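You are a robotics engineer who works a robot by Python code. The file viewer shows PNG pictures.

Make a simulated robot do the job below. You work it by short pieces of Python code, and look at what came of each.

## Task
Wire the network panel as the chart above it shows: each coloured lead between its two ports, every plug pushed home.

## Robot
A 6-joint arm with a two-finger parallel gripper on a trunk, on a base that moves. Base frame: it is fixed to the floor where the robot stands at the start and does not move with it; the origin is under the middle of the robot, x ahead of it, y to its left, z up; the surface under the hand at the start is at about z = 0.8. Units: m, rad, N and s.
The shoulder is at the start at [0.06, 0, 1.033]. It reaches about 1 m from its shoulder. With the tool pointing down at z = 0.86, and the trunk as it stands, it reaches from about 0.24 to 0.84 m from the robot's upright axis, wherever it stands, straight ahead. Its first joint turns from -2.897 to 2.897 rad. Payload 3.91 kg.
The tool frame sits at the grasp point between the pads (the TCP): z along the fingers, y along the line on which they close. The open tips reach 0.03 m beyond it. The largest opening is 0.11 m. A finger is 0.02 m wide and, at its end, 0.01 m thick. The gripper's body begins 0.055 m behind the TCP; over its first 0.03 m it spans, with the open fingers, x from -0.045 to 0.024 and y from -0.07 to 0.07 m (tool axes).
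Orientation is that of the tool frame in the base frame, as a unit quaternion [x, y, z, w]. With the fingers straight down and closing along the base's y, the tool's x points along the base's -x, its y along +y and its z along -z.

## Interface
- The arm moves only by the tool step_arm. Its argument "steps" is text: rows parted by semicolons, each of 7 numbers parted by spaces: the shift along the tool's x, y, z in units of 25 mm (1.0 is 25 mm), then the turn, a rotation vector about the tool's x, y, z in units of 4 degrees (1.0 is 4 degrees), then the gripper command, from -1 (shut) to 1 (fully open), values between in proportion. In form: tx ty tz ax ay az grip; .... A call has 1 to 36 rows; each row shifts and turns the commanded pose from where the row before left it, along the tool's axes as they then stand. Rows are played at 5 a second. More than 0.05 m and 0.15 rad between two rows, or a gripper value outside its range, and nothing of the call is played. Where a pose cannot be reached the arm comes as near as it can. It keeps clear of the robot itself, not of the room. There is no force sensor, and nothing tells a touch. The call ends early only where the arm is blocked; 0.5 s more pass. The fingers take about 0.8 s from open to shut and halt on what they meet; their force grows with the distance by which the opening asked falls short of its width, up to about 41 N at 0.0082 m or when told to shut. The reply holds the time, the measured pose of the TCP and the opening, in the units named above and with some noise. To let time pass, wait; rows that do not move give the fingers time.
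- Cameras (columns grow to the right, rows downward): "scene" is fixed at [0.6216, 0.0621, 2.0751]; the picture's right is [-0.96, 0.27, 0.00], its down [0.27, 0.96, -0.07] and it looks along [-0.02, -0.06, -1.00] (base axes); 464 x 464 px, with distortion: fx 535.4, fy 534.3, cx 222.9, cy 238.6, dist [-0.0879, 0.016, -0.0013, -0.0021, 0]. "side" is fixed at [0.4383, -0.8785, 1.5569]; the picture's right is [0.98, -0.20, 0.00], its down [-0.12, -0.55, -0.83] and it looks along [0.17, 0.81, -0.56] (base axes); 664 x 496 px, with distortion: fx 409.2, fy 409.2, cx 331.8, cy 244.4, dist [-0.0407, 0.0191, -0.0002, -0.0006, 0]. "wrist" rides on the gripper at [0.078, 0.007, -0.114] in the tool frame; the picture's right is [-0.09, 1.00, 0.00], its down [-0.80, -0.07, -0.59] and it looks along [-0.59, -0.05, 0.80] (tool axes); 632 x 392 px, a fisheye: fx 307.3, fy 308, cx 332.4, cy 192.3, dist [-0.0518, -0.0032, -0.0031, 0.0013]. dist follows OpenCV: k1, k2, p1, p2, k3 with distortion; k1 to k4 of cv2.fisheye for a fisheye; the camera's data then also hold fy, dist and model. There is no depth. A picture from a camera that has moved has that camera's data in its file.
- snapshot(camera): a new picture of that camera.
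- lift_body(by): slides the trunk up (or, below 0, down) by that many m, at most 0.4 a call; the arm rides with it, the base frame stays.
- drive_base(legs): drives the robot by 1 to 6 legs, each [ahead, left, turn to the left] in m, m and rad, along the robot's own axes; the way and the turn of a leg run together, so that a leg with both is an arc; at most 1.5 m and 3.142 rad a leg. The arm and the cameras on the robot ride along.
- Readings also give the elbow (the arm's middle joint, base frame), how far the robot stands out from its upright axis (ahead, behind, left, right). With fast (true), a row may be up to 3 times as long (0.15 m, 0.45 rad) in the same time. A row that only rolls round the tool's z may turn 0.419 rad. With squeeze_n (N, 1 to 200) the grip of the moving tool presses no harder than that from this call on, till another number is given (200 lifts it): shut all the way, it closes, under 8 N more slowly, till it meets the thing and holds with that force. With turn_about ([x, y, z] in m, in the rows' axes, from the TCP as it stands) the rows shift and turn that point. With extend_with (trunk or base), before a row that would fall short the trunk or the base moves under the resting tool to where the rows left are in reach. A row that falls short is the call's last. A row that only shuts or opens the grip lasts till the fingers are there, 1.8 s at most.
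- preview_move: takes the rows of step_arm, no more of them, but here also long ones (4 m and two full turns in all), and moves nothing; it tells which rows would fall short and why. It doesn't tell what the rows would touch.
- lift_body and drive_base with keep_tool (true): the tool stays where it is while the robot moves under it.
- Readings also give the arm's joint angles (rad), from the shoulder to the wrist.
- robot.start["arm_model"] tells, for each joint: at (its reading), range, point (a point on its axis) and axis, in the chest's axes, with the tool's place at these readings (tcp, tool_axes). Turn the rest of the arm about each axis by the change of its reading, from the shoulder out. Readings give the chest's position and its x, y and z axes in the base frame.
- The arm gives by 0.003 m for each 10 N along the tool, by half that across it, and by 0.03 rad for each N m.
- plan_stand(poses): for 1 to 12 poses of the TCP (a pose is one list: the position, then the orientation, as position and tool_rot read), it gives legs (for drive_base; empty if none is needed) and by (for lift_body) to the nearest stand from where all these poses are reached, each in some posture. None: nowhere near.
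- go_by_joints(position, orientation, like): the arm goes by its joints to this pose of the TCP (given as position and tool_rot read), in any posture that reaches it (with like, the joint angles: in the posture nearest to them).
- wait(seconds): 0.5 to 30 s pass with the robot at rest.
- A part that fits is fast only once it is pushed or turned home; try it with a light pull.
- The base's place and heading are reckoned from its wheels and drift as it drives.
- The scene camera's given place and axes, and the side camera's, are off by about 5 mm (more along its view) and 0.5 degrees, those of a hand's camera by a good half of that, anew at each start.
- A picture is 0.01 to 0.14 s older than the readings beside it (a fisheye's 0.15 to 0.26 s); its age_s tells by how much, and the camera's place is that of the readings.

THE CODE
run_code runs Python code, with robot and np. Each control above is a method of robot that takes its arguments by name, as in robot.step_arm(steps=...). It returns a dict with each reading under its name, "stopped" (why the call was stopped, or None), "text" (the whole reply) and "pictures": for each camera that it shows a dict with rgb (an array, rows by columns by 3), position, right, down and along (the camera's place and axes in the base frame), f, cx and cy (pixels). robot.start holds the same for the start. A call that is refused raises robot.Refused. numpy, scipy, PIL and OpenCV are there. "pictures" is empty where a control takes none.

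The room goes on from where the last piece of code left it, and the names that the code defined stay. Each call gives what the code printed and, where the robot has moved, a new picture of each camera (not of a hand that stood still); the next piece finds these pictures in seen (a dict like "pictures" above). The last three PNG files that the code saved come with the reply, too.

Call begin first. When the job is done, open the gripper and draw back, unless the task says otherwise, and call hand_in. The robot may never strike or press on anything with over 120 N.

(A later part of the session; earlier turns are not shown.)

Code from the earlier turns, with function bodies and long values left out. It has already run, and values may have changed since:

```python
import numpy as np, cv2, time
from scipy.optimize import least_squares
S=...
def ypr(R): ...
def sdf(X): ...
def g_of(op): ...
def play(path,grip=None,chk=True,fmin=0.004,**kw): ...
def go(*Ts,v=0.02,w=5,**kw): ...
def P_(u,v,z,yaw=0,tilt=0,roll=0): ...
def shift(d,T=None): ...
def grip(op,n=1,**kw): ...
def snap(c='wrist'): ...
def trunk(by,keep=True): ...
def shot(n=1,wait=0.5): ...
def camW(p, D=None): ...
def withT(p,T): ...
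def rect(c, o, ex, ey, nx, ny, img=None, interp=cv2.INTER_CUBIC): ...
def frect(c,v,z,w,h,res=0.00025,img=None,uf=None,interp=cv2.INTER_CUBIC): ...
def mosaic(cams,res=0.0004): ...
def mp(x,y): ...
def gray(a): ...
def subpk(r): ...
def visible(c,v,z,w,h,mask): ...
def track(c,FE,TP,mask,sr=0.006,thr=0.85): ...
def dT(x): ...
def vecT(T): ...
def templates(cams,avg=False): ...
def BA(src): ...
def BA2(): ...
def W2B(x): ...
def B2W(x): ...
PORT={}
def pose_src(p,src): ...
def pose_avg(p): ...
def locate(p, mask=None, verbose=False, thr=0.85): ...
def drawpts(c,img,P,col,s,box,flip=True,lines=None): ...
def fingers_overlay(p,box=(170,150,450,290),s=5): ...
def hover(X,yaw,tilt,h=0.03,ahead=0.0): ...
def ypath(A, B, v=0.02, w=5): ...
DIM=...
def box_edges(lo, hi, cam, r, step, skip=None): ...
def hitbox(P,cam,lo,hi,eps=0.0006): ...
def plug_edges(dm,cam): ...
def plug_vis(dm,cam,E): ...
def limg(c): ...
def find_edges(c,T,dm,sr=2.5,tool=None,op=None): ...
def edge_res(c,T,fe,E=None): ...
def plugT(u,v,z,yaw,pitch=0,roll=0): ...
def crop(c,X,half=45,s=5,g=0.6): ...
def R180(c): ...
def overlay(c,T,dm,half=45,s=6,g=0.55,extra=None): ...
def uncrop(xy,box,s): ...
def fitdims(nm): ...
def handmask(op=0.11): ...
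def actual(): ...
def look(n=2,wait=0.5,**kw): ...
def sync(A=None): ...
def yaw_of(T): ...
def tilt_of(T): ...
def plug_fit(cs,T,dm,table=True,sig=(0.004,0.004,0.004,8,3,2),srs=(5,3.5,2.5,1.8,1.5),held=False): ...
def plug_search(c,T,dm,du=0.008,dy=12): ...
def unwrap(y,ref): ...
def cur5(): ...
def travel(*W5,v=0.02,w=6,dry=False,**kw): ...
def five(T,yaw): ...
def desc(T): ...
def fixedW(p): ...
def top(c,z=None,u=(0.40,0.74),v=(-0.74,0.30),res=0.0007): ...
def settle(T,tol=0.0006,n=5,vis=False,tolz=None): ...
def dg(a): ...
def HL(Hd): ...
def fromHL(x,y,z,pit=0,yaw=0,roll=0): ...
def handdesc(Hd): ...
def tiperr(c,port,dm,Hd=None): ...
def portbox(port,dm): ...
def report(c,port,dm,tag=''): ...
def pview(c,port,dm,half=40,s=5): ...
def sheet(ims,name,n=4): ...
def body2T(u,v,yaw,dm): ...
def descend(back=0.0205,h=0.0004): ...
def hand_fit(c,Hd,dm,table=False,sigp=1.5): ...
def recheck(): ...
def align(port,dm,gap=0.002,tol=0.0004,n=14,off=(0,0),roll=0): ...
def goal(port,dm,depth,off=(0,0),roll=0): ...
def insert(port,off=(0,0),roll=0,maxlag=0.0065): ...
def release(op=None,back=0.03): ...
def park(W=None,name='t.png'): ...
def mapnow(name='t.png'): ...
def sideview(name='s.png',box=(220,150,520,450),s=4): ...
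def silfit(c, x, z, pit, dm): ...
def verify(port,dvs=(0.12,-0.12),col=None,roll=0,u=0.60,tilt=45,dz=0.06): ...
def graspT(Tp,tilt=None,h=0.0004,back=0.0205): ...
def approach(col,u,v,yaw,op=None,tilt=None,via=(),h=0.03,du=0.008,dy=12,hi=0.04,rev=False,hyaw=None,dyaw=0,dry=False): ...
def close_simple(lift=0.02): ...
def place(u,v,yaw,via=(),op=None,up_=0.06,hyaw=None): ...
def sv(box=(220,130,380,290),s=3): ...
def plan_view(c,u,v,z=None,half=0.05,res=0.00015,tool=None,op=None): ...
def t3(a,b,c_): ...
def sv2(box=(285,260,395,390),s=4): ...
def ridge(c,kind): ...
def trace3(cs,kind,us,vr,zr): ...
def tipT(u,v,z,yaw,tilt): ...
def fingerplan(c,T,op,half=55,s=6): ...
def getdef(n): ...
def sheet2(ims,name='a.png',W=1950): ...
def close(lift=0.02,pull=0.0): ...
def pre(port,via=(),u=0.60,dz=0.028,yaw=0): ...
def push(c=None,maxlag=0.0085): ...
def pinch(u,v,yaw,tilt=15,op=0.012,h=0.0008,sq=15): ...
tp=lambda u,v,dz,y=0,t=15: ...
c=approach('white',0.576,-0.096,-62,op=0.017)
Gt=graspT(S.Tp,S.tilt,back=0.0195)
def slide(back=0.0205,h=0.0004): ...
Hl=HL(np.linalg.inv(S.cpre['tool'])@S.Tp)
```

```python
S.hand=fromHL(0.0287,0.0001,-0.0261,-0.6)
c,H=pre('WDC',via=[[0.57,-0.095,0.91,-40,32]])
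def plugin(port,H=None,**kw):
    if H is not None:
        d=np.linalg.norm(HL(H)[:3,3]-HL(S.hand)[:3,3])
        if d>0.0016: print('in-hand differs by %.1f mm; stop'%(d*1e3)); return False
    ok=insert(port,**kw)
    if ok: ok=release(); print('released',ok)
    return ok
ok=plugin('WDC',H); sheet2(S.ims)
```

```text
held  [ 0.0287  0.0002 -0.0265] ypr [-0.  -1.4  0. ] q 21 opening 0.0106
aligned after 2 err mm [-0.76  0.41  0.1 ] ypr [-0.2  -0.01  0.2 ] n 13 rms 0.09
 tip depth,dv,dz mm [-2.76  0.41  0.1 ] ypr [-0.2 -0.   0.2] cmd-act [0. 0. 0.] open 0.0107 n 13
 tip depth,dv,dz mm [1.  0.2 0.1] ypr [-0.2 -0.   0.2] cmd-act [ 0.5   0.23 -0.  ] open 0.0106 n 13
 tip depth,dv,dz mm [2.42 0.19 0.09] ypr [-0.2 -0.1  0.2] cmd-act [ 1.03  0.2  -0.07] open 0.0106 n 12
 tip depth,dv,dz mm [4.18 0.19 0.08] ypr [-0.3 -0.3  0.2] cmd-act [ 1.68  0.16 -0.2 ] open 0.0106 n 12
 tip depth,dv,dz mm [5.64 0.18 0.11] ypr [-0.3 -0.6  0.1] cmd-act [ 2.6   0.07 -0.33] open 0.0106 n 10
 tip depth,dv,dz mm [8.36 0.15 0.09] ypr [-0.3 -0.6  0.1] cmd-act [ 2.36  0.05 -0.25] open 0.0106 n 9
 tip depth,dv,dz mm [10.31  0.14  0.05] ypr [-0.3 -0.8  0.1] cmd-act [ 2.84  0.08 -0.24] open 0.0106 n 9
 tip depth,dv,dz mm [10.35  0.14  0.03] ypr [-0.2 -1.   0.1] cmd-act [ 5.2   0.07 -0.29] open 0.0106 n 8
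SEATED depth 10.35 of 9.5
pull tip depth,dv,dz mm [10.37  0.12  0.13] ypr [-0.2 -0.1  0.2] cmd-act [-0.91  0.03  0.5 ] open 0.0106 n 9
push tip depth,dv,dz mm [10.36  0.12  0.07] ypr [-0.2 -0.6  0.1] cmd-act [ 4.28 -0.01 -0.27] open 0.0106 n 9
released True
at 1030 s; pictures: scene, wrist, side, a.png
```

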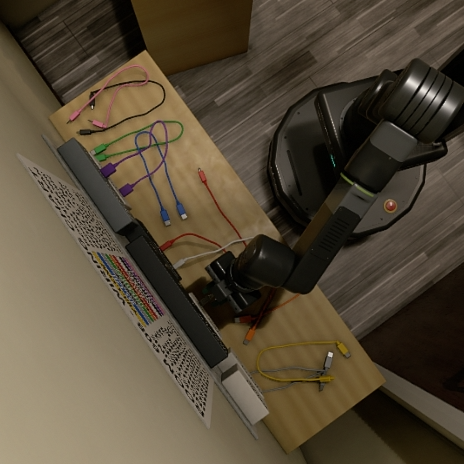

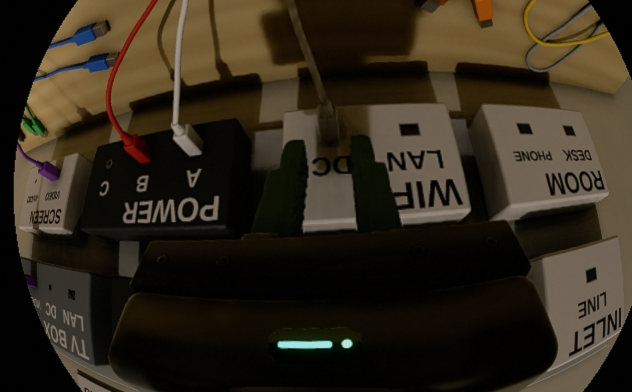

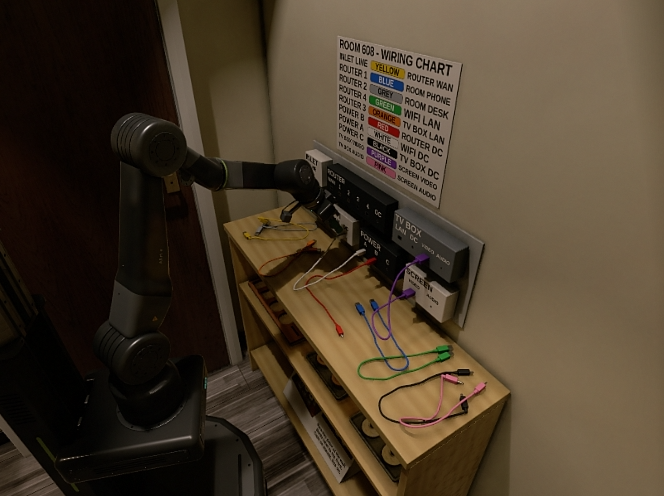

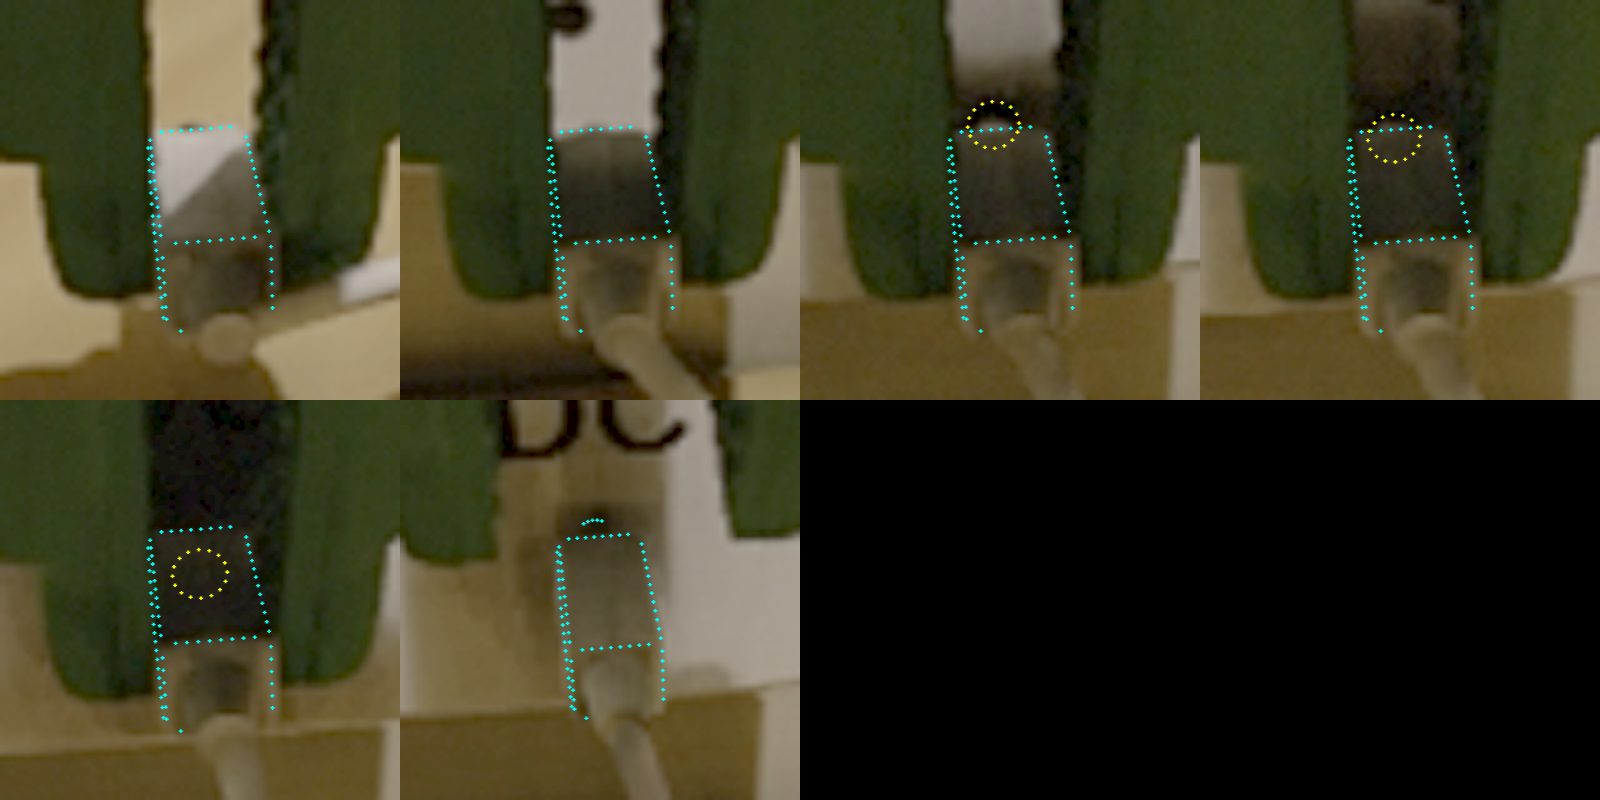

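```python
sync(); go(shift([-0.03,0,0.04]))
c=approach('orange',0.630,0.003,20,op=0.024,via=[[0.58,-0.03,0.96,10,32]])
def pv(c,op=None,back=0.0205,half=0.045):
    Gt=graspT(S.Tp,S.tilt,back=back); p=S.Tp[:3,3]-S.Tp[:3,0]*0.018
    return plan_view(c,p[0],p[1],z=S.zt+0.005,half=half,res=0.0002,tool=Gt,op=op or S.op)
sheet2([pv(c),S.ims[0]])
```

```text
found [0.6441 0.0059 0.8063] ypr [26.2  0.  -0.3] q 37
at 1035 s; pictures: scene, wrist, side, a.png
```

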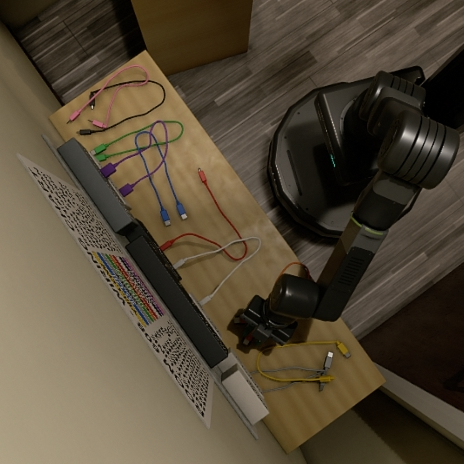

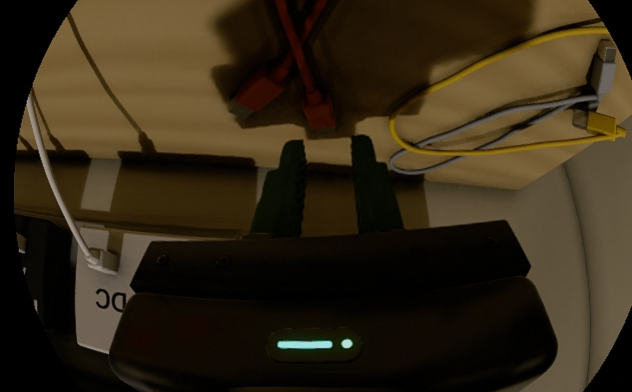

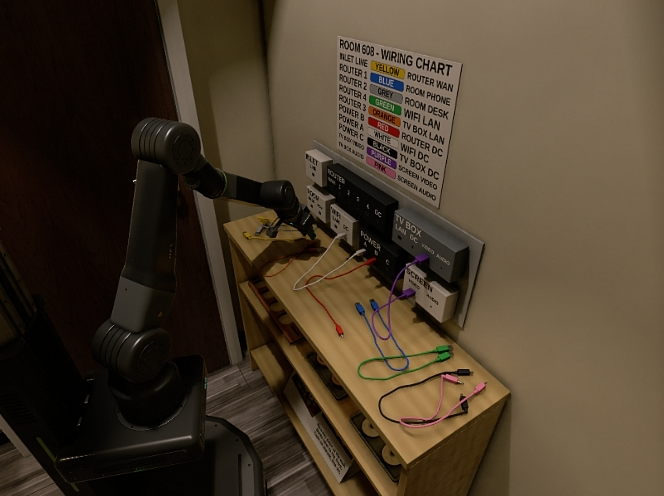

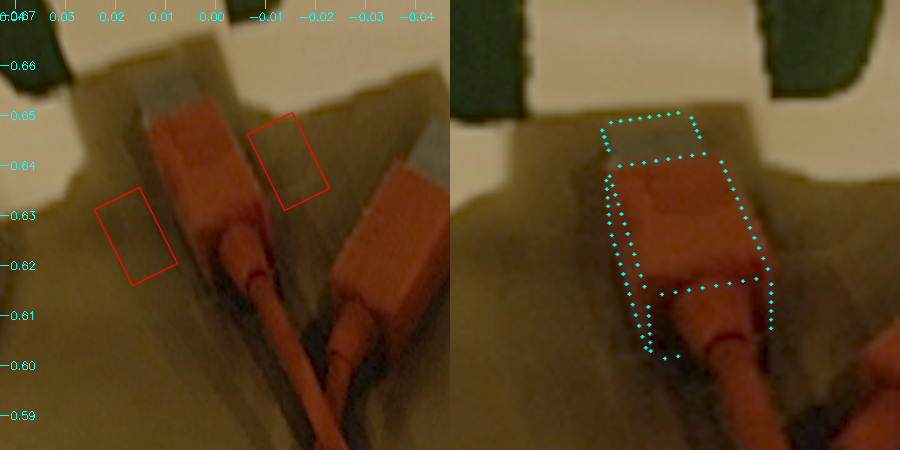

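```python
descend(); close(); ims=list(S.ims)
Ho=HL(np.linalg.inv(S.cpre['tool'])@S.Tp); H1=HL(S.H1); H2=HL(S.H2)
def sethand():
    Ho=HL(np.linalg.inv(S.cpre['tool'])@S.Tp); H1=HL(S.H1); H2=HL(S.H2)
    x=(Ho[0,3]+H1[0,3]+H2[0,3])/3; z=(H1[2,3]+H2[2,3])/2; p=min(0,(ypr(H1[:3,:3])[1]+ypr(H2[:3,:3])[1])/2)
    S.hand=fromHL(x,0.0001,z,p); print('use  ',handdesc(S.hand))
sethand()
c,H=pre('R3',via=[[0.60,-0.02,0.93,15,32],[0.58,-0.06,1.03,0,32]])
sheet2(ims+S.ims)
```

```text
low [0.6438 0.0056 0.8062] ypr [25.9 -4.3 -0.3] q 65
at grasp, err mm [0.5  0.27 0.36]
pre [0.6467 0.0066 0.8062] ypr [25.2 -6.7  0.4] q 39
open  [ 0.0304 -0.0002 -0.0265] ypr [-0.6 -6.8  0.5]
shut  [ 0.0303  0.     -0.0265] ypr [-0.  -7.8 -0. ] q 36 opening 0.0138
lift  [ 0.0302  0.0001 -0.0261] ypr [-0.  -7.6  0. ] q 38 opening 0.0136
use   [ 0.0303  0.0001 -0.0263] ypr [ 0.  -7.7  0. ]
held  [ 0.0303  0.0001 -0.0254] ypr [-0.  -7.3  0. ] q 30 opening 0.0136
at 1051 s; pictures: scene, wrist, side, a.png
```

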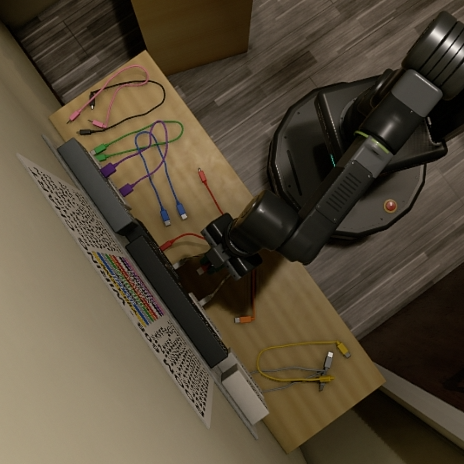

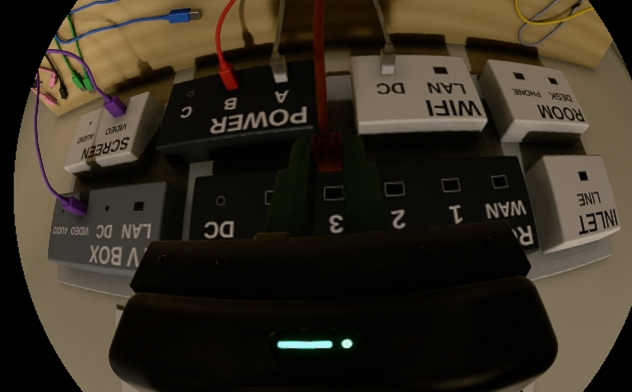

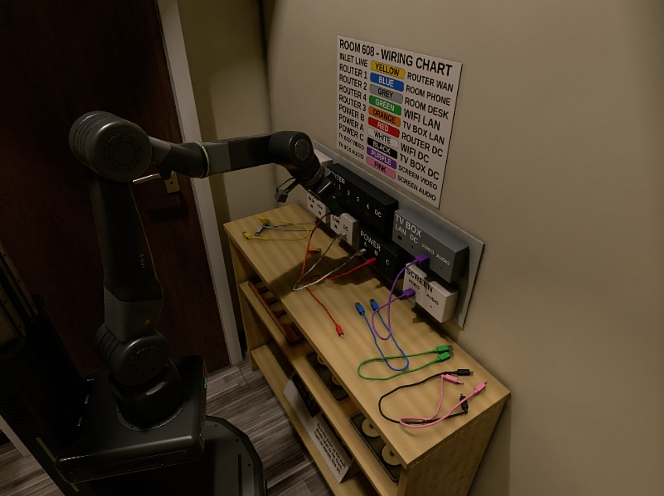

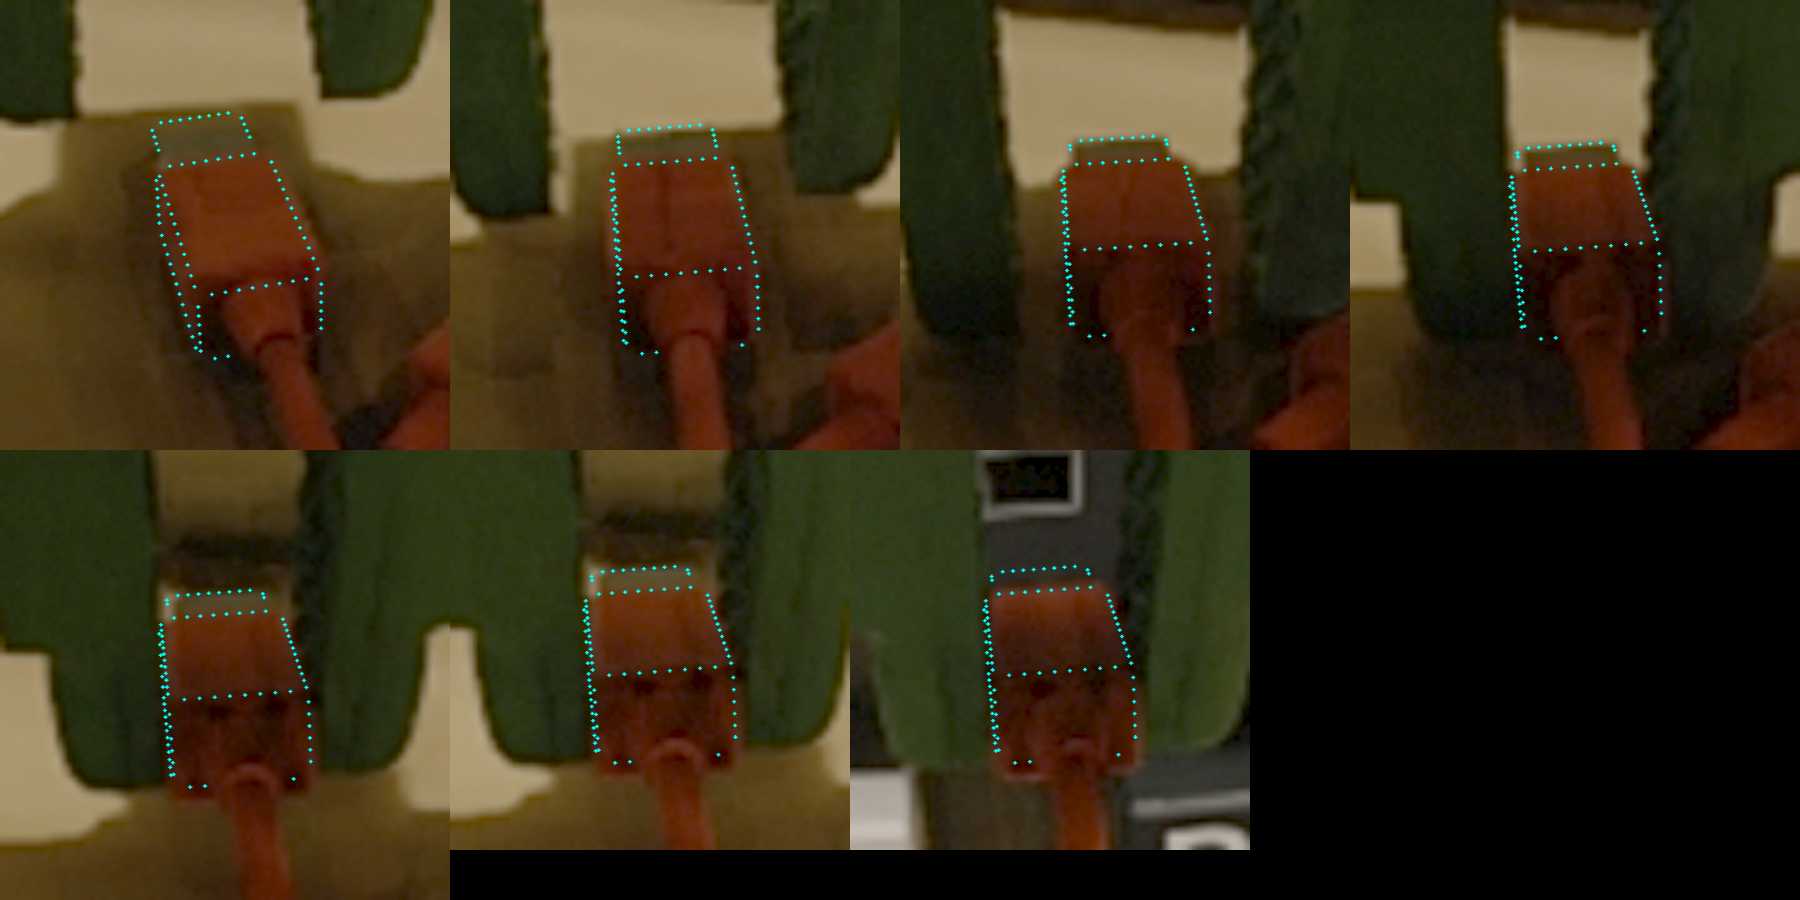

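```python
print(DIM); print(getdef('plug_fit'))
cs=S.cs+[S.cpre]
for L,H_ in [(DIM['lan']['L'],DIM['lan']['H']),(0.026,0.011),(0.024,0.011),(0.022,0.011),(0.024,0.010),(0.022,0.010)]:
    dm=dict(DIM['lan'],L=L,H=H_)
    T,q=plug_fit(cs,S.Tp,dm,table=False,sig=(.004,.004,.004,8,8,3),srs=(4,3,2,1.5))
    rs=[edge_res(c_,T,fe) for c_ in cs for fe in [find_edges(c_,T,dm,1.5)]]
    print(L,H_,desc(T),'q %.0f'%q,'rms %.3f'%np.sqrt(np.mean(np.concatenate(rs)**2)))
```

```text
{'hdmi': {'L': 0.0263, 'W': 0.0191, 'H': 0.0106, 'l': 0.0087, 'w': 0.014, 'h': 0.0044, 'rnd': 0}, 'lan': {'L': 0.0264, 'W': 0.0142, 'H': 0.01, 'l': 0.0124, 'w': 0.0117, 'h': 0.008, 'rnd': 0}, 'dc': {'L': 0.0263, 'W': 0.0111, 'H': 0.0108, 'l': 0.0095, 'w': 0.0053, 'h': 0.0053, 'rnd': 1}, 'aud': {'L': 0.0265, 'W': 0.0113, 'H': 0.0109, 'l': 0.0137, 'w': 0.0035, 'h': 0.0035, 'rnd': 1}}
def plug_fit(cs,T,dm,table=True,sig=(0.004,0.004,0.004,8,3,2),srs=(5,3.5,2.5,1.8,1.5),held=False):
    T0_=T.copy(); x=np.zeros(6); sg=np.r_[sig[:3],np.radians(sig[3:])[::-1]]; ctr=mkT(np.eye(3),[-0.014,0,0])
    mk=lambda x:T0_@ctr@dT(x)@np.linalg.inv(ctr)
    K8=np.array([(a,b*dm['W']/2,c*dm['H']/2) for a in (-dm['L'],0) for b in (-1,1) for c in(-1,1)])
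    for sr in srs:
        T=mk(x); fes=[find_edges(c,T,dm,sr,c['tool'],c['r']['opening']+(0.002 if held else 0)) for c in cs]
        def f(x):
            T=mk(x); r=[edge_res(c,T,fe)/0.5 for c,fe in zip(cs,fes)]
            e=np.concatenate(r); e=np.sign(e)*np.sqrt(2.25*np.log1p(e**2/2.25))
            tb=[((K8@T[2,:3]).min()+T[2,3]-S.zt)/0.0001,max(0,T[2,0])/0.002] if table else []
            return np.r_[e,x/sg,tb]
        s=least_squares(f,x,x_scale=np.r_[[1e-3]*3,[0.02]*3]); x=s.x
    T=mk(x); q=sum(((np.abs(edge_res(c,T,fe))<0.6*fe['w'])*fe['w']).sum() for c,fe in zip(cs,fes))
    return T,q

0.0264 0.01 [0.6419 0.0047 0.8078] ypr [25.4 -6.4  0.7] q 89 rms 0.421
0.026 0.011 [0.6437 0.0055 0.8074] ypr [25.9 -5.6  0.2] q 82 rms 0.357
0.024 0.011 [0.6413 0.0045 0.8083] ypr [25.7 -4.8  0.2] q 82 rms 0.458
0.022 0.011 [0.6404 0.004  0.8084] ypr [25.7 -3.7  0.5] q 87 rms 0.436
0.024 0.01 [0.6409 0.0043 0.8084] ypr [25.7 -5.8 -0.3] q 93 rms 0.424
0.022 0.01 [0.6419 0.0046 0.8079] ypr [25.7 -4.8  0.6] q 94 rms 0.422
at 1051 s; pictures: none, as the robot has not moved
```

```python
S.hand=fromHL(0.030,0.0001,-0.0256,-6.8); S.ims=[]
ok=plugin('R3'); sheet2(S.ims)
```

```text
aligned after 2 err mm [ 0.61  0.19 -0.1 ] ypr [0.05 0.14 0.07] n 26 rms 0.10
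 tip depth,dv,dz mm [-1.39  0.19 -0.1 ] ypr [0.  0.1 0.1] cmd-act [0. 0. 0.] open 0.0136 n 26
 tip depth,dv,dz mm [ 0.55 -0.06  0.4 ] ypr [0.  0.1 0.1] cmd-act [ 0.96  0.25 -0.5 ] open 0.0136 n 25
 tip depth,dv,dz mm [ 3.23 -0.21  0.02] ypr [0.  0.1 0.1] cmd-act [ 0.26  0.38 -0.12] open 0.0136 n 22
 tip depth,dv,dz mm [ 4.78 -0.05  0.02] ypr [ 0.1 -0.2 -0. ] cmd-act [ 1.1   0.08 -0.33] open 0.0136 n 22
 tip depth,dv,dz mm [ 7.75 -0.    0.01] ypr [ 0.  -0.2 -0. ] cmd-act [ 0.6  -0.04 -0.28] open 0.0136 n 21
 tip depth,dv,dz mm [8.63 0.04 0.01] ypr [ 0.1 -0.2 -0. ] cmd-act [ 2.23 -0.06 -0.18] open 0.0136 n 21
 tip depth,dv,dz mm [9.93 0.18 0.01] ypr [-0.  -0.7 -0. ] cmd-act [ 3.26 -0.23 -0.47] open 0.0136 n 21
 tip depth,dv,dz mm [10.62  0.18 -0.01] ypr [ 0.  -0.6  0. ] cmd-act [ 5.1  -0.06 -0.26] open 0.0136 n 20
 tip depth,dv,dz mm [14.58  0.21  0.  ] ypr [-0.  -0.6 -0. ] cmd-act [ 3.63 -0.13 -0.22] open 0.0136 n 20
 tip depth,dv,dz mm [14.62  0.21 -0.03] ypr [-0. -1.  0.] cmd-act [ 5.96 -0.06 -0.37] open 0.0136 n 20
SEATED depth 14.62 of 12.4
pull tip depth,dv,dz mm [14.58  0.2   0.07] ypr [ 0.  -0.1 -0. ] cmd-act [-0.92  0.01  0.57] open 0.0136 n 21
push tip depth,dv,dz mm [14.6   0.2   0.02] ypr [ 0.  -0.5  0. ] cmd-act [ 4.31  0.02 -0.29] open 0.0136 n 20
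released True
at 1071 s; pictures: scene, wrist, side, a.png
```

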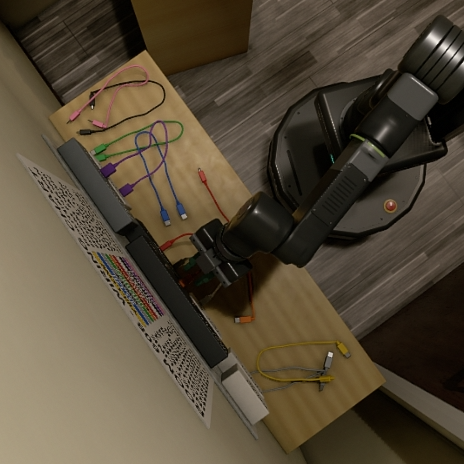

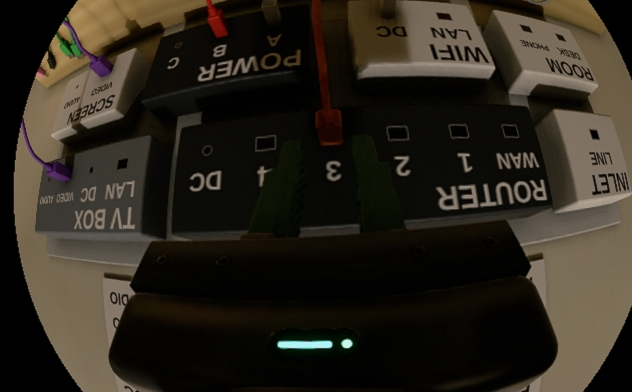

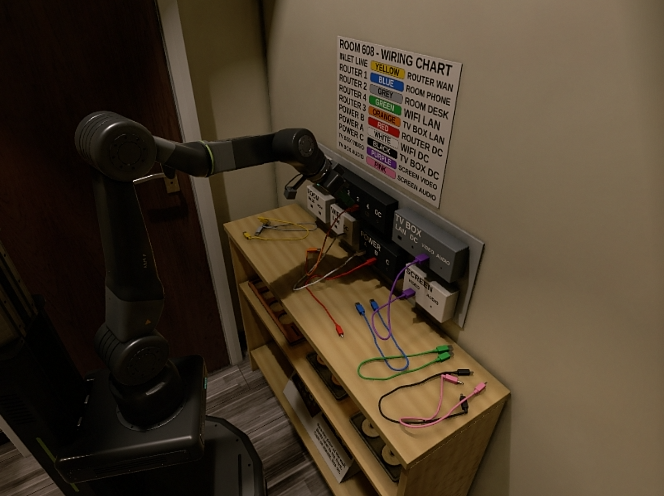

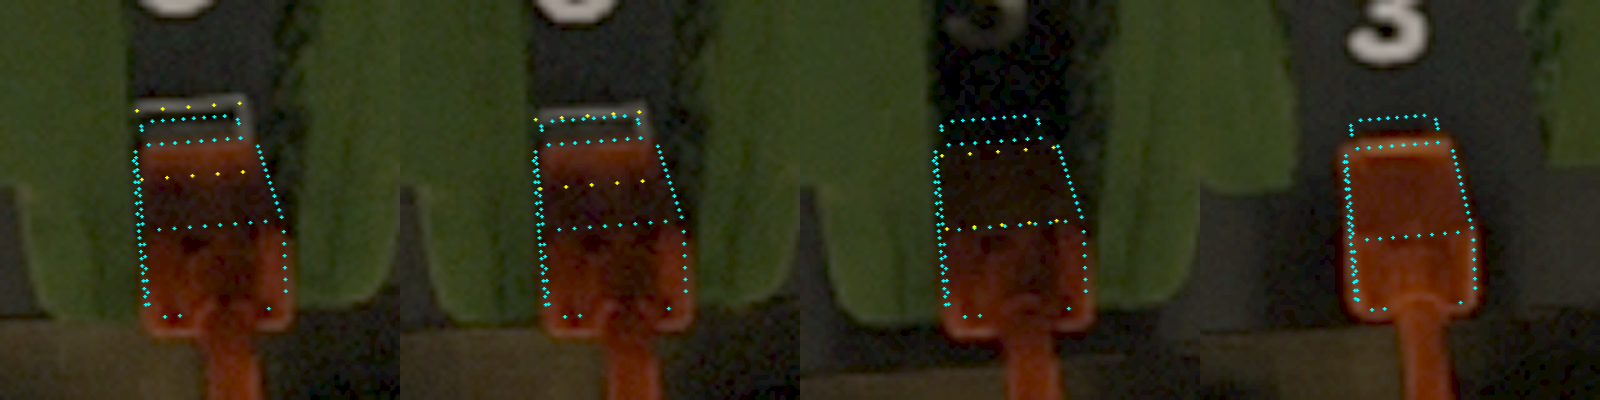

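```python
sync(); go(shift([-0.02,0,0.03]))
cs=[]; port='R3'
for dv in (0.11,-0.11):
    go(P_(0.60,PORT[port][1]+dv,PORT[port][2]+0.06,-np.sign(dv)*10,45),grip=1.0); cs.append(look(3))
Tin=plugT(S.uf,*PORT[port][1:],0,0,0)
def fitdims(cs,T,dm,keys='LWH'):
    x=np.r_[np.zeros(3),[dm[k] for k in keys]]
    for sr in (3,2.5,2,1.5):
        mk=lambda x:(shift(x[:3],T),dict(dm,**dict(zip(keys,x[3:]))))
        T1,d1=mk(x); fes=[find_edges(c,T1,d1,sr,c['tool'],c['r']['opening']) for c in cs]
        def f(x):
            T1,d1=mk(x); r=[]
            for c,fe in zip(cs,fes):
                E,nb=plug_edges(d1,fe['cam'])
                if len(E)!=len(fe['E']): E=fe['E']
                w=(fe['E'][:,0]<0.0001); r.append(edge_res(c,T1,fe,E)*w/0.5)
            e=np.concatenate(r); return np.r_[np.sign(e)*np.sqrt(2.25*np.log1p(e**2/2.25)),x[:3]/[0.0003,0.0003,0.0003]]
        x=least_squares(f,x,x_scale=1e-3).x
    return mk(x)
T1,d1=fitdims(cs,Tin,DIM['lan']); print(dg((T1[:3,3]-Tin[:3,3])*1e3),{k:round(d1[k]*1e3,2) for k in 'LWH'})
sheet2([overlay(x,T1,d1,33,6,0.5) for x in cs]+[crop(x,Tin[:3,3]+[-0.008,0,0],33,6,0.5)[0] for x in cs])
park()
```

```text
[-0.64  0.07  0.02] {'L': np.float64(26.61), 'W': np.float64(16.93), 'H': np.float64(10.93)}
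at 1082 s; pictures: scene, wrist, side, a.png, t.png
```

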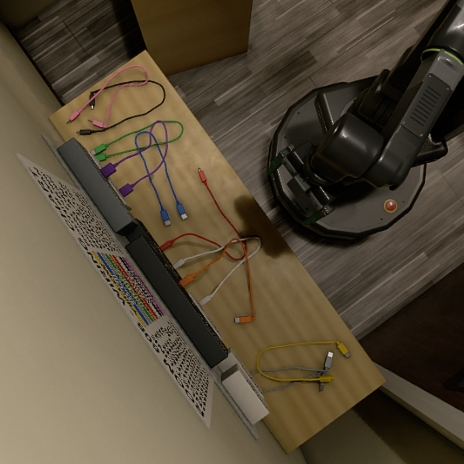

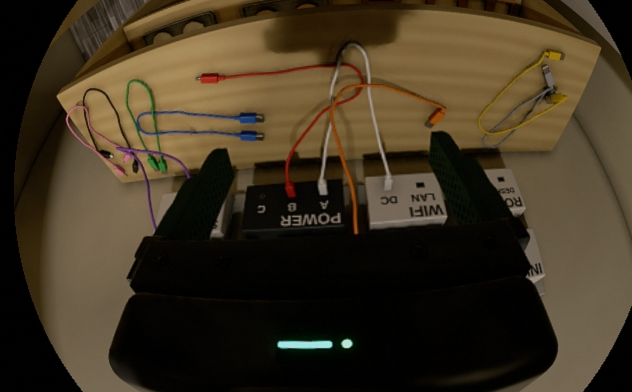

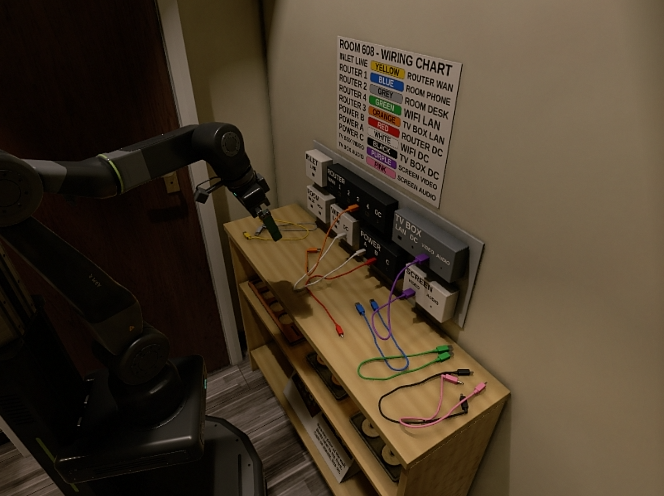

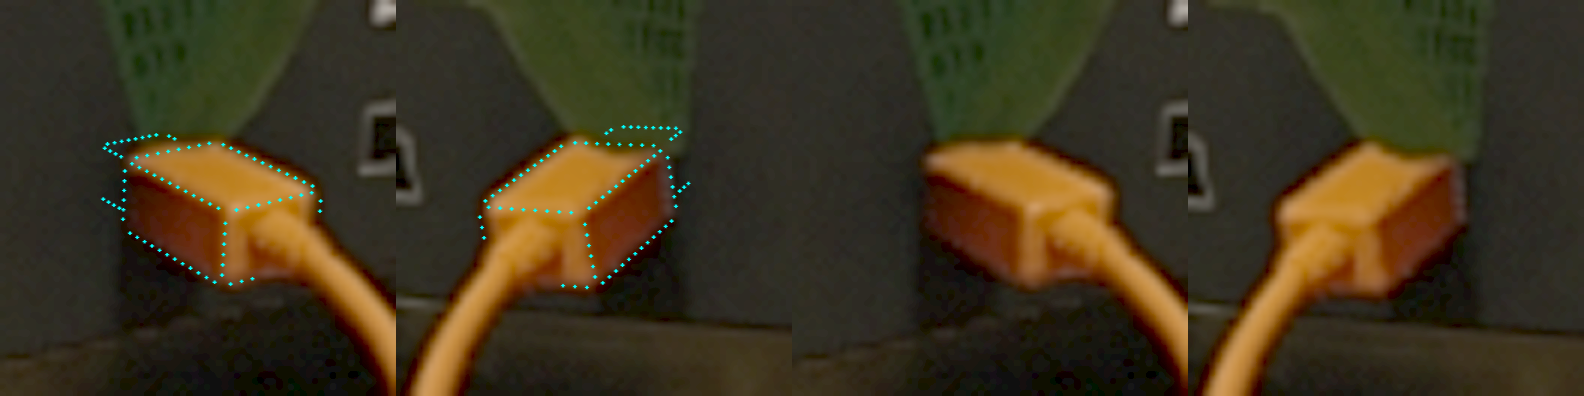

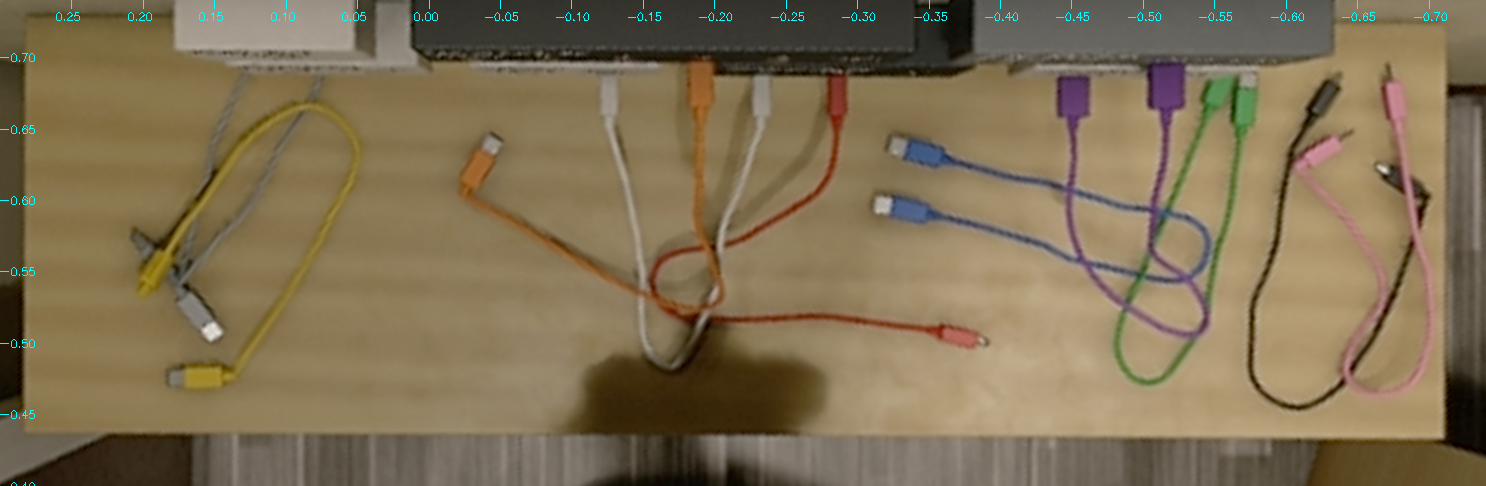

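```python
c=approach('orange',0.624,-0.034,-33,op=0.024,via=[[0.45,-0.03,1.05,-10,30],[0.57,0.0,0.98,-30,32]])
sheet2([pv(c),S.ims[0]])
```

```text
found [ 0.6305 -0.0422  0.8067] ypr [-29.7  -0.1  -4.3] q 50
at 1089 s; pictures: scene, wrist, side, a.png
```

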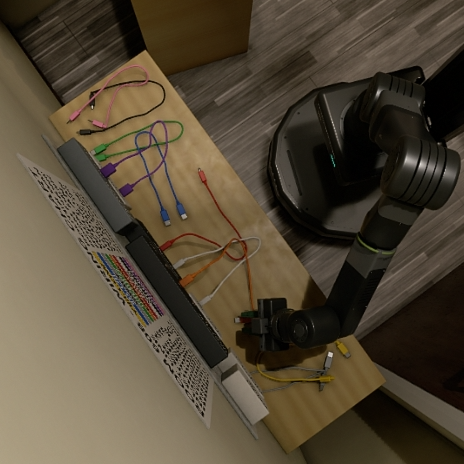

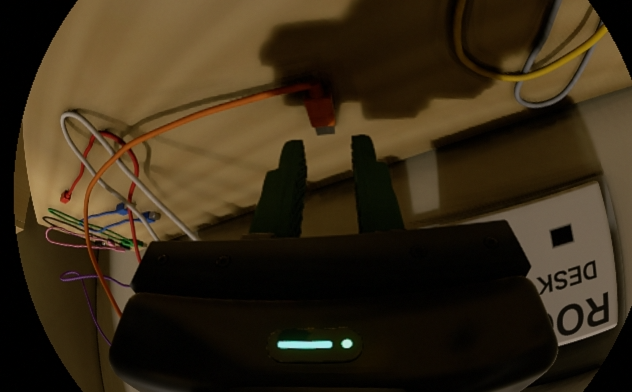

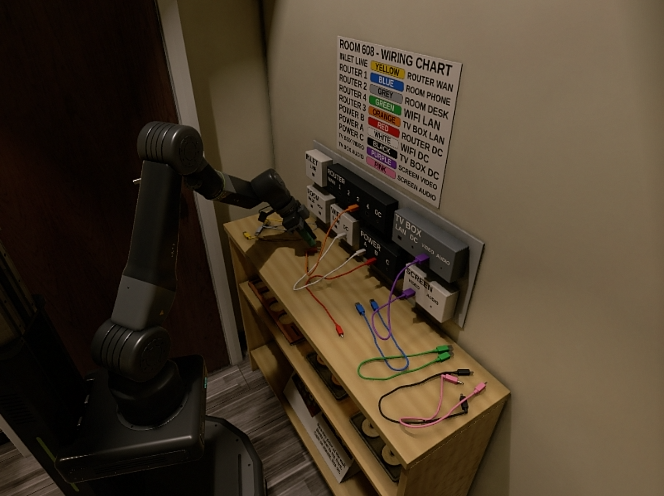

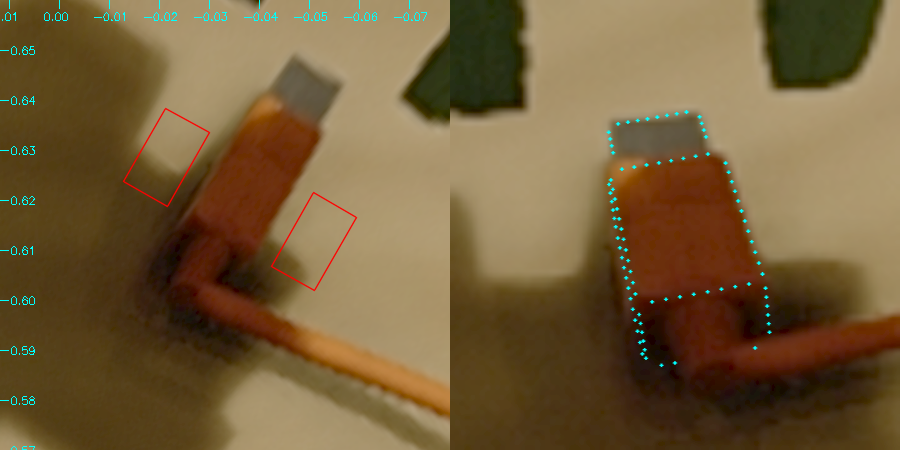

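```python
descend(); close_simple(); ims=[S.ims[-1]]
travel([0.58,-0.03,0.95,-25,32],[0.55,-0.05,1.08,-10,32],[0.53,-0.184,1.12,0,32],v=0.012); ims.append(sv((260,160,420,320),3))
travel([0.52,-0.33,1.08,-25,32],v=0.012); ims.append(sv((260,160,420,320),3))
travel([0.47,-0.35,0.95,-60,32],v=0.012); ims.append(sv((260,200,420,360),3))
sheet2(ims)
```

```text
low [ 0.6306 -0.0422  0.8068] ypr [-30.3  -0.6  -4.5] q 88
at grasp, err mm [-0.63 -0.49 -0.3 ]
pre [ 0.6327 -0.0436  0.8065] ypr [-31.   -1.2  -2.1] q 41
opening 0.0137
opening 0.0137
at 1110 s; pictures: scene, wrist, side, a.png
```

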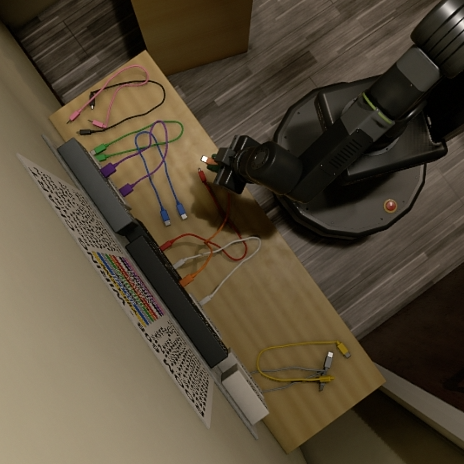

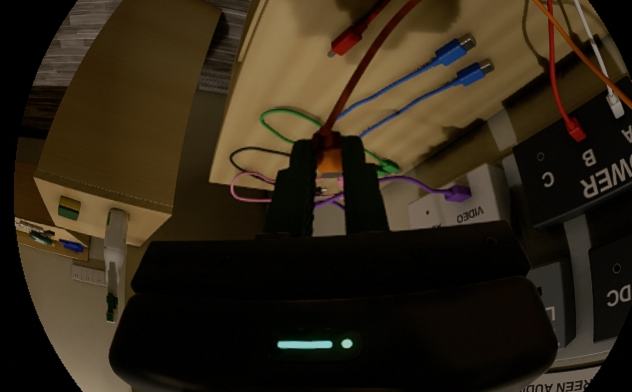

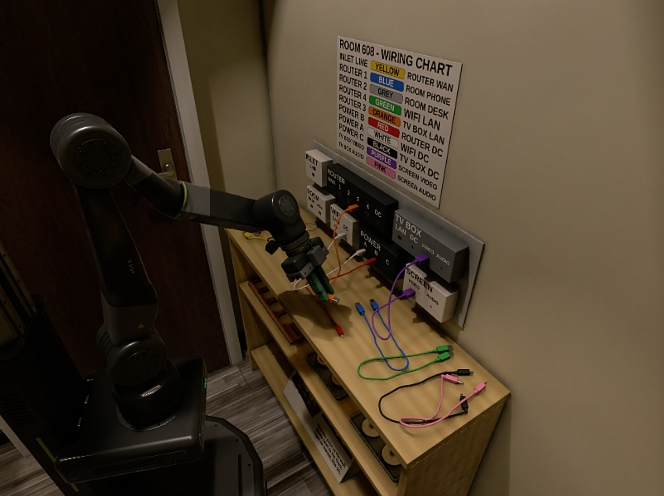

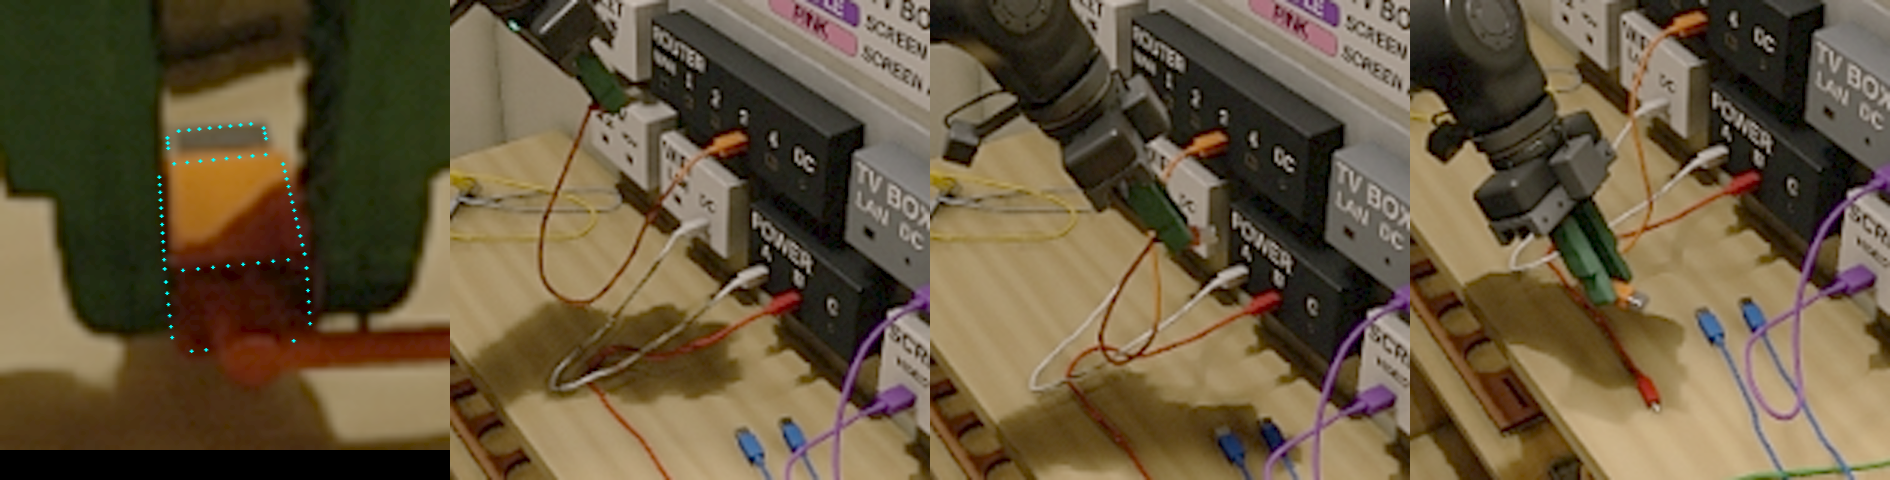

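```python
DIM['lan']['H']=0.011
S.hand=fromHL(0.028,0.0001,-0.0258,0)
place(0.467,-0.385,-88,op=0.022)
park()
```

```text
at 1120 s; pictures: scene, wrist, side, t.png
```

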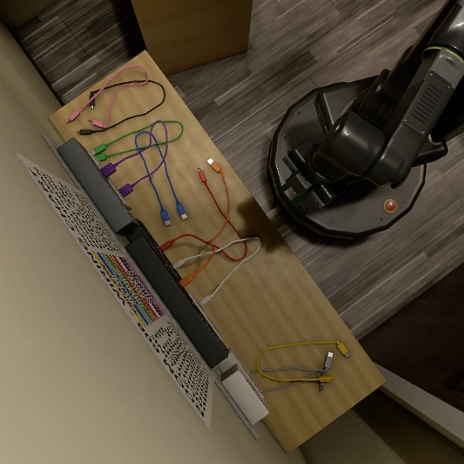

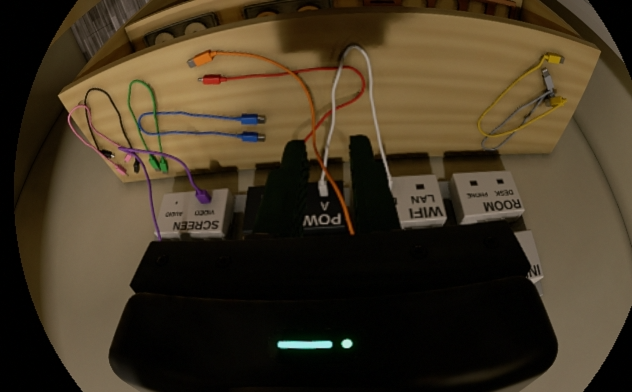

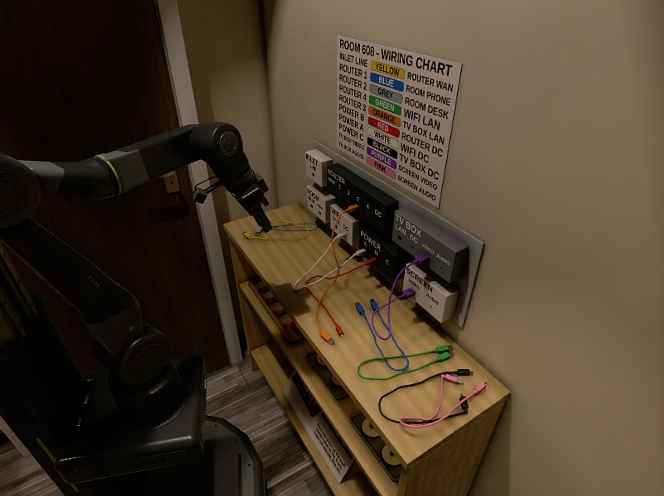

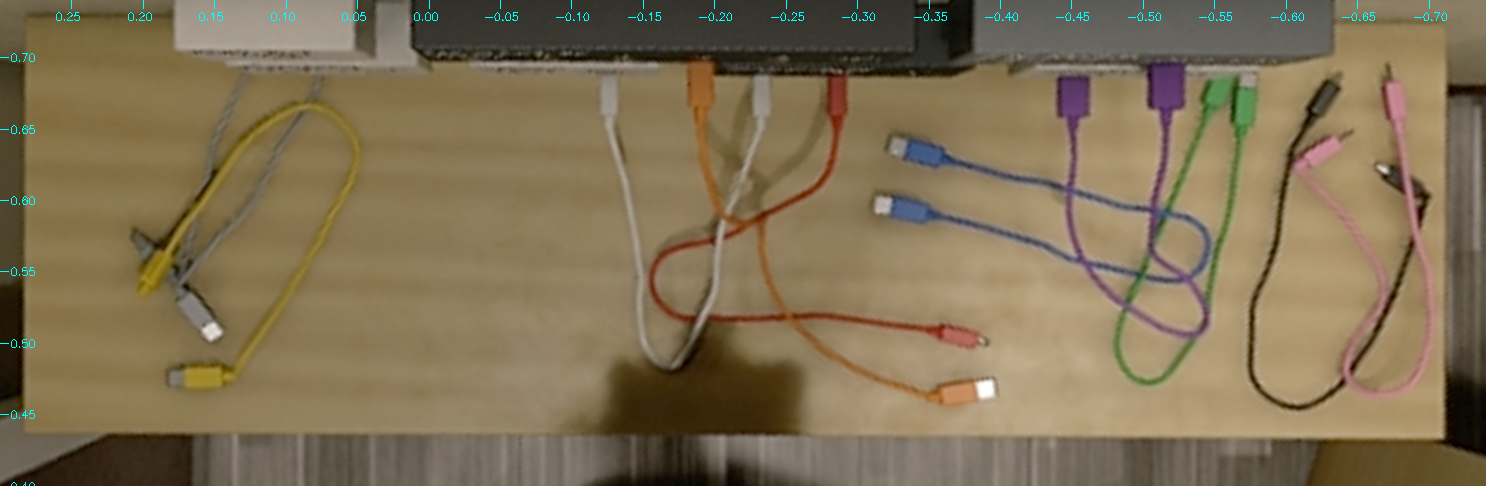

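```python
via=[[0.40,-0.58,1.08,0,25],[0.56,-0.61,0.98,0,32]]
approach('green',0.655,-0.568,-3,op=0.021,via=via,dry=True)
c=approach('green',0.655,-0.568,-3,op=0.021,via=via,du=0.006,dy=8)
sheet2([pv(c),S.ims[0],sv((340,240,500,400),3)])
```

```text
check: clear(finger,body,arm) [0.0014 0.0281 0.0708] ikerr 0.0000 maxjump 0.08 min wrist 0.65 q_end [ 0.13  0.79  0.    1.21  0.37  0.65 -0.67]
found [ 0.6686 -0.572   0.8067] ypr [-7.3 -0.2  0.2] q 40
at 1129 s; pictures: scene, wrist, side, a.png
```

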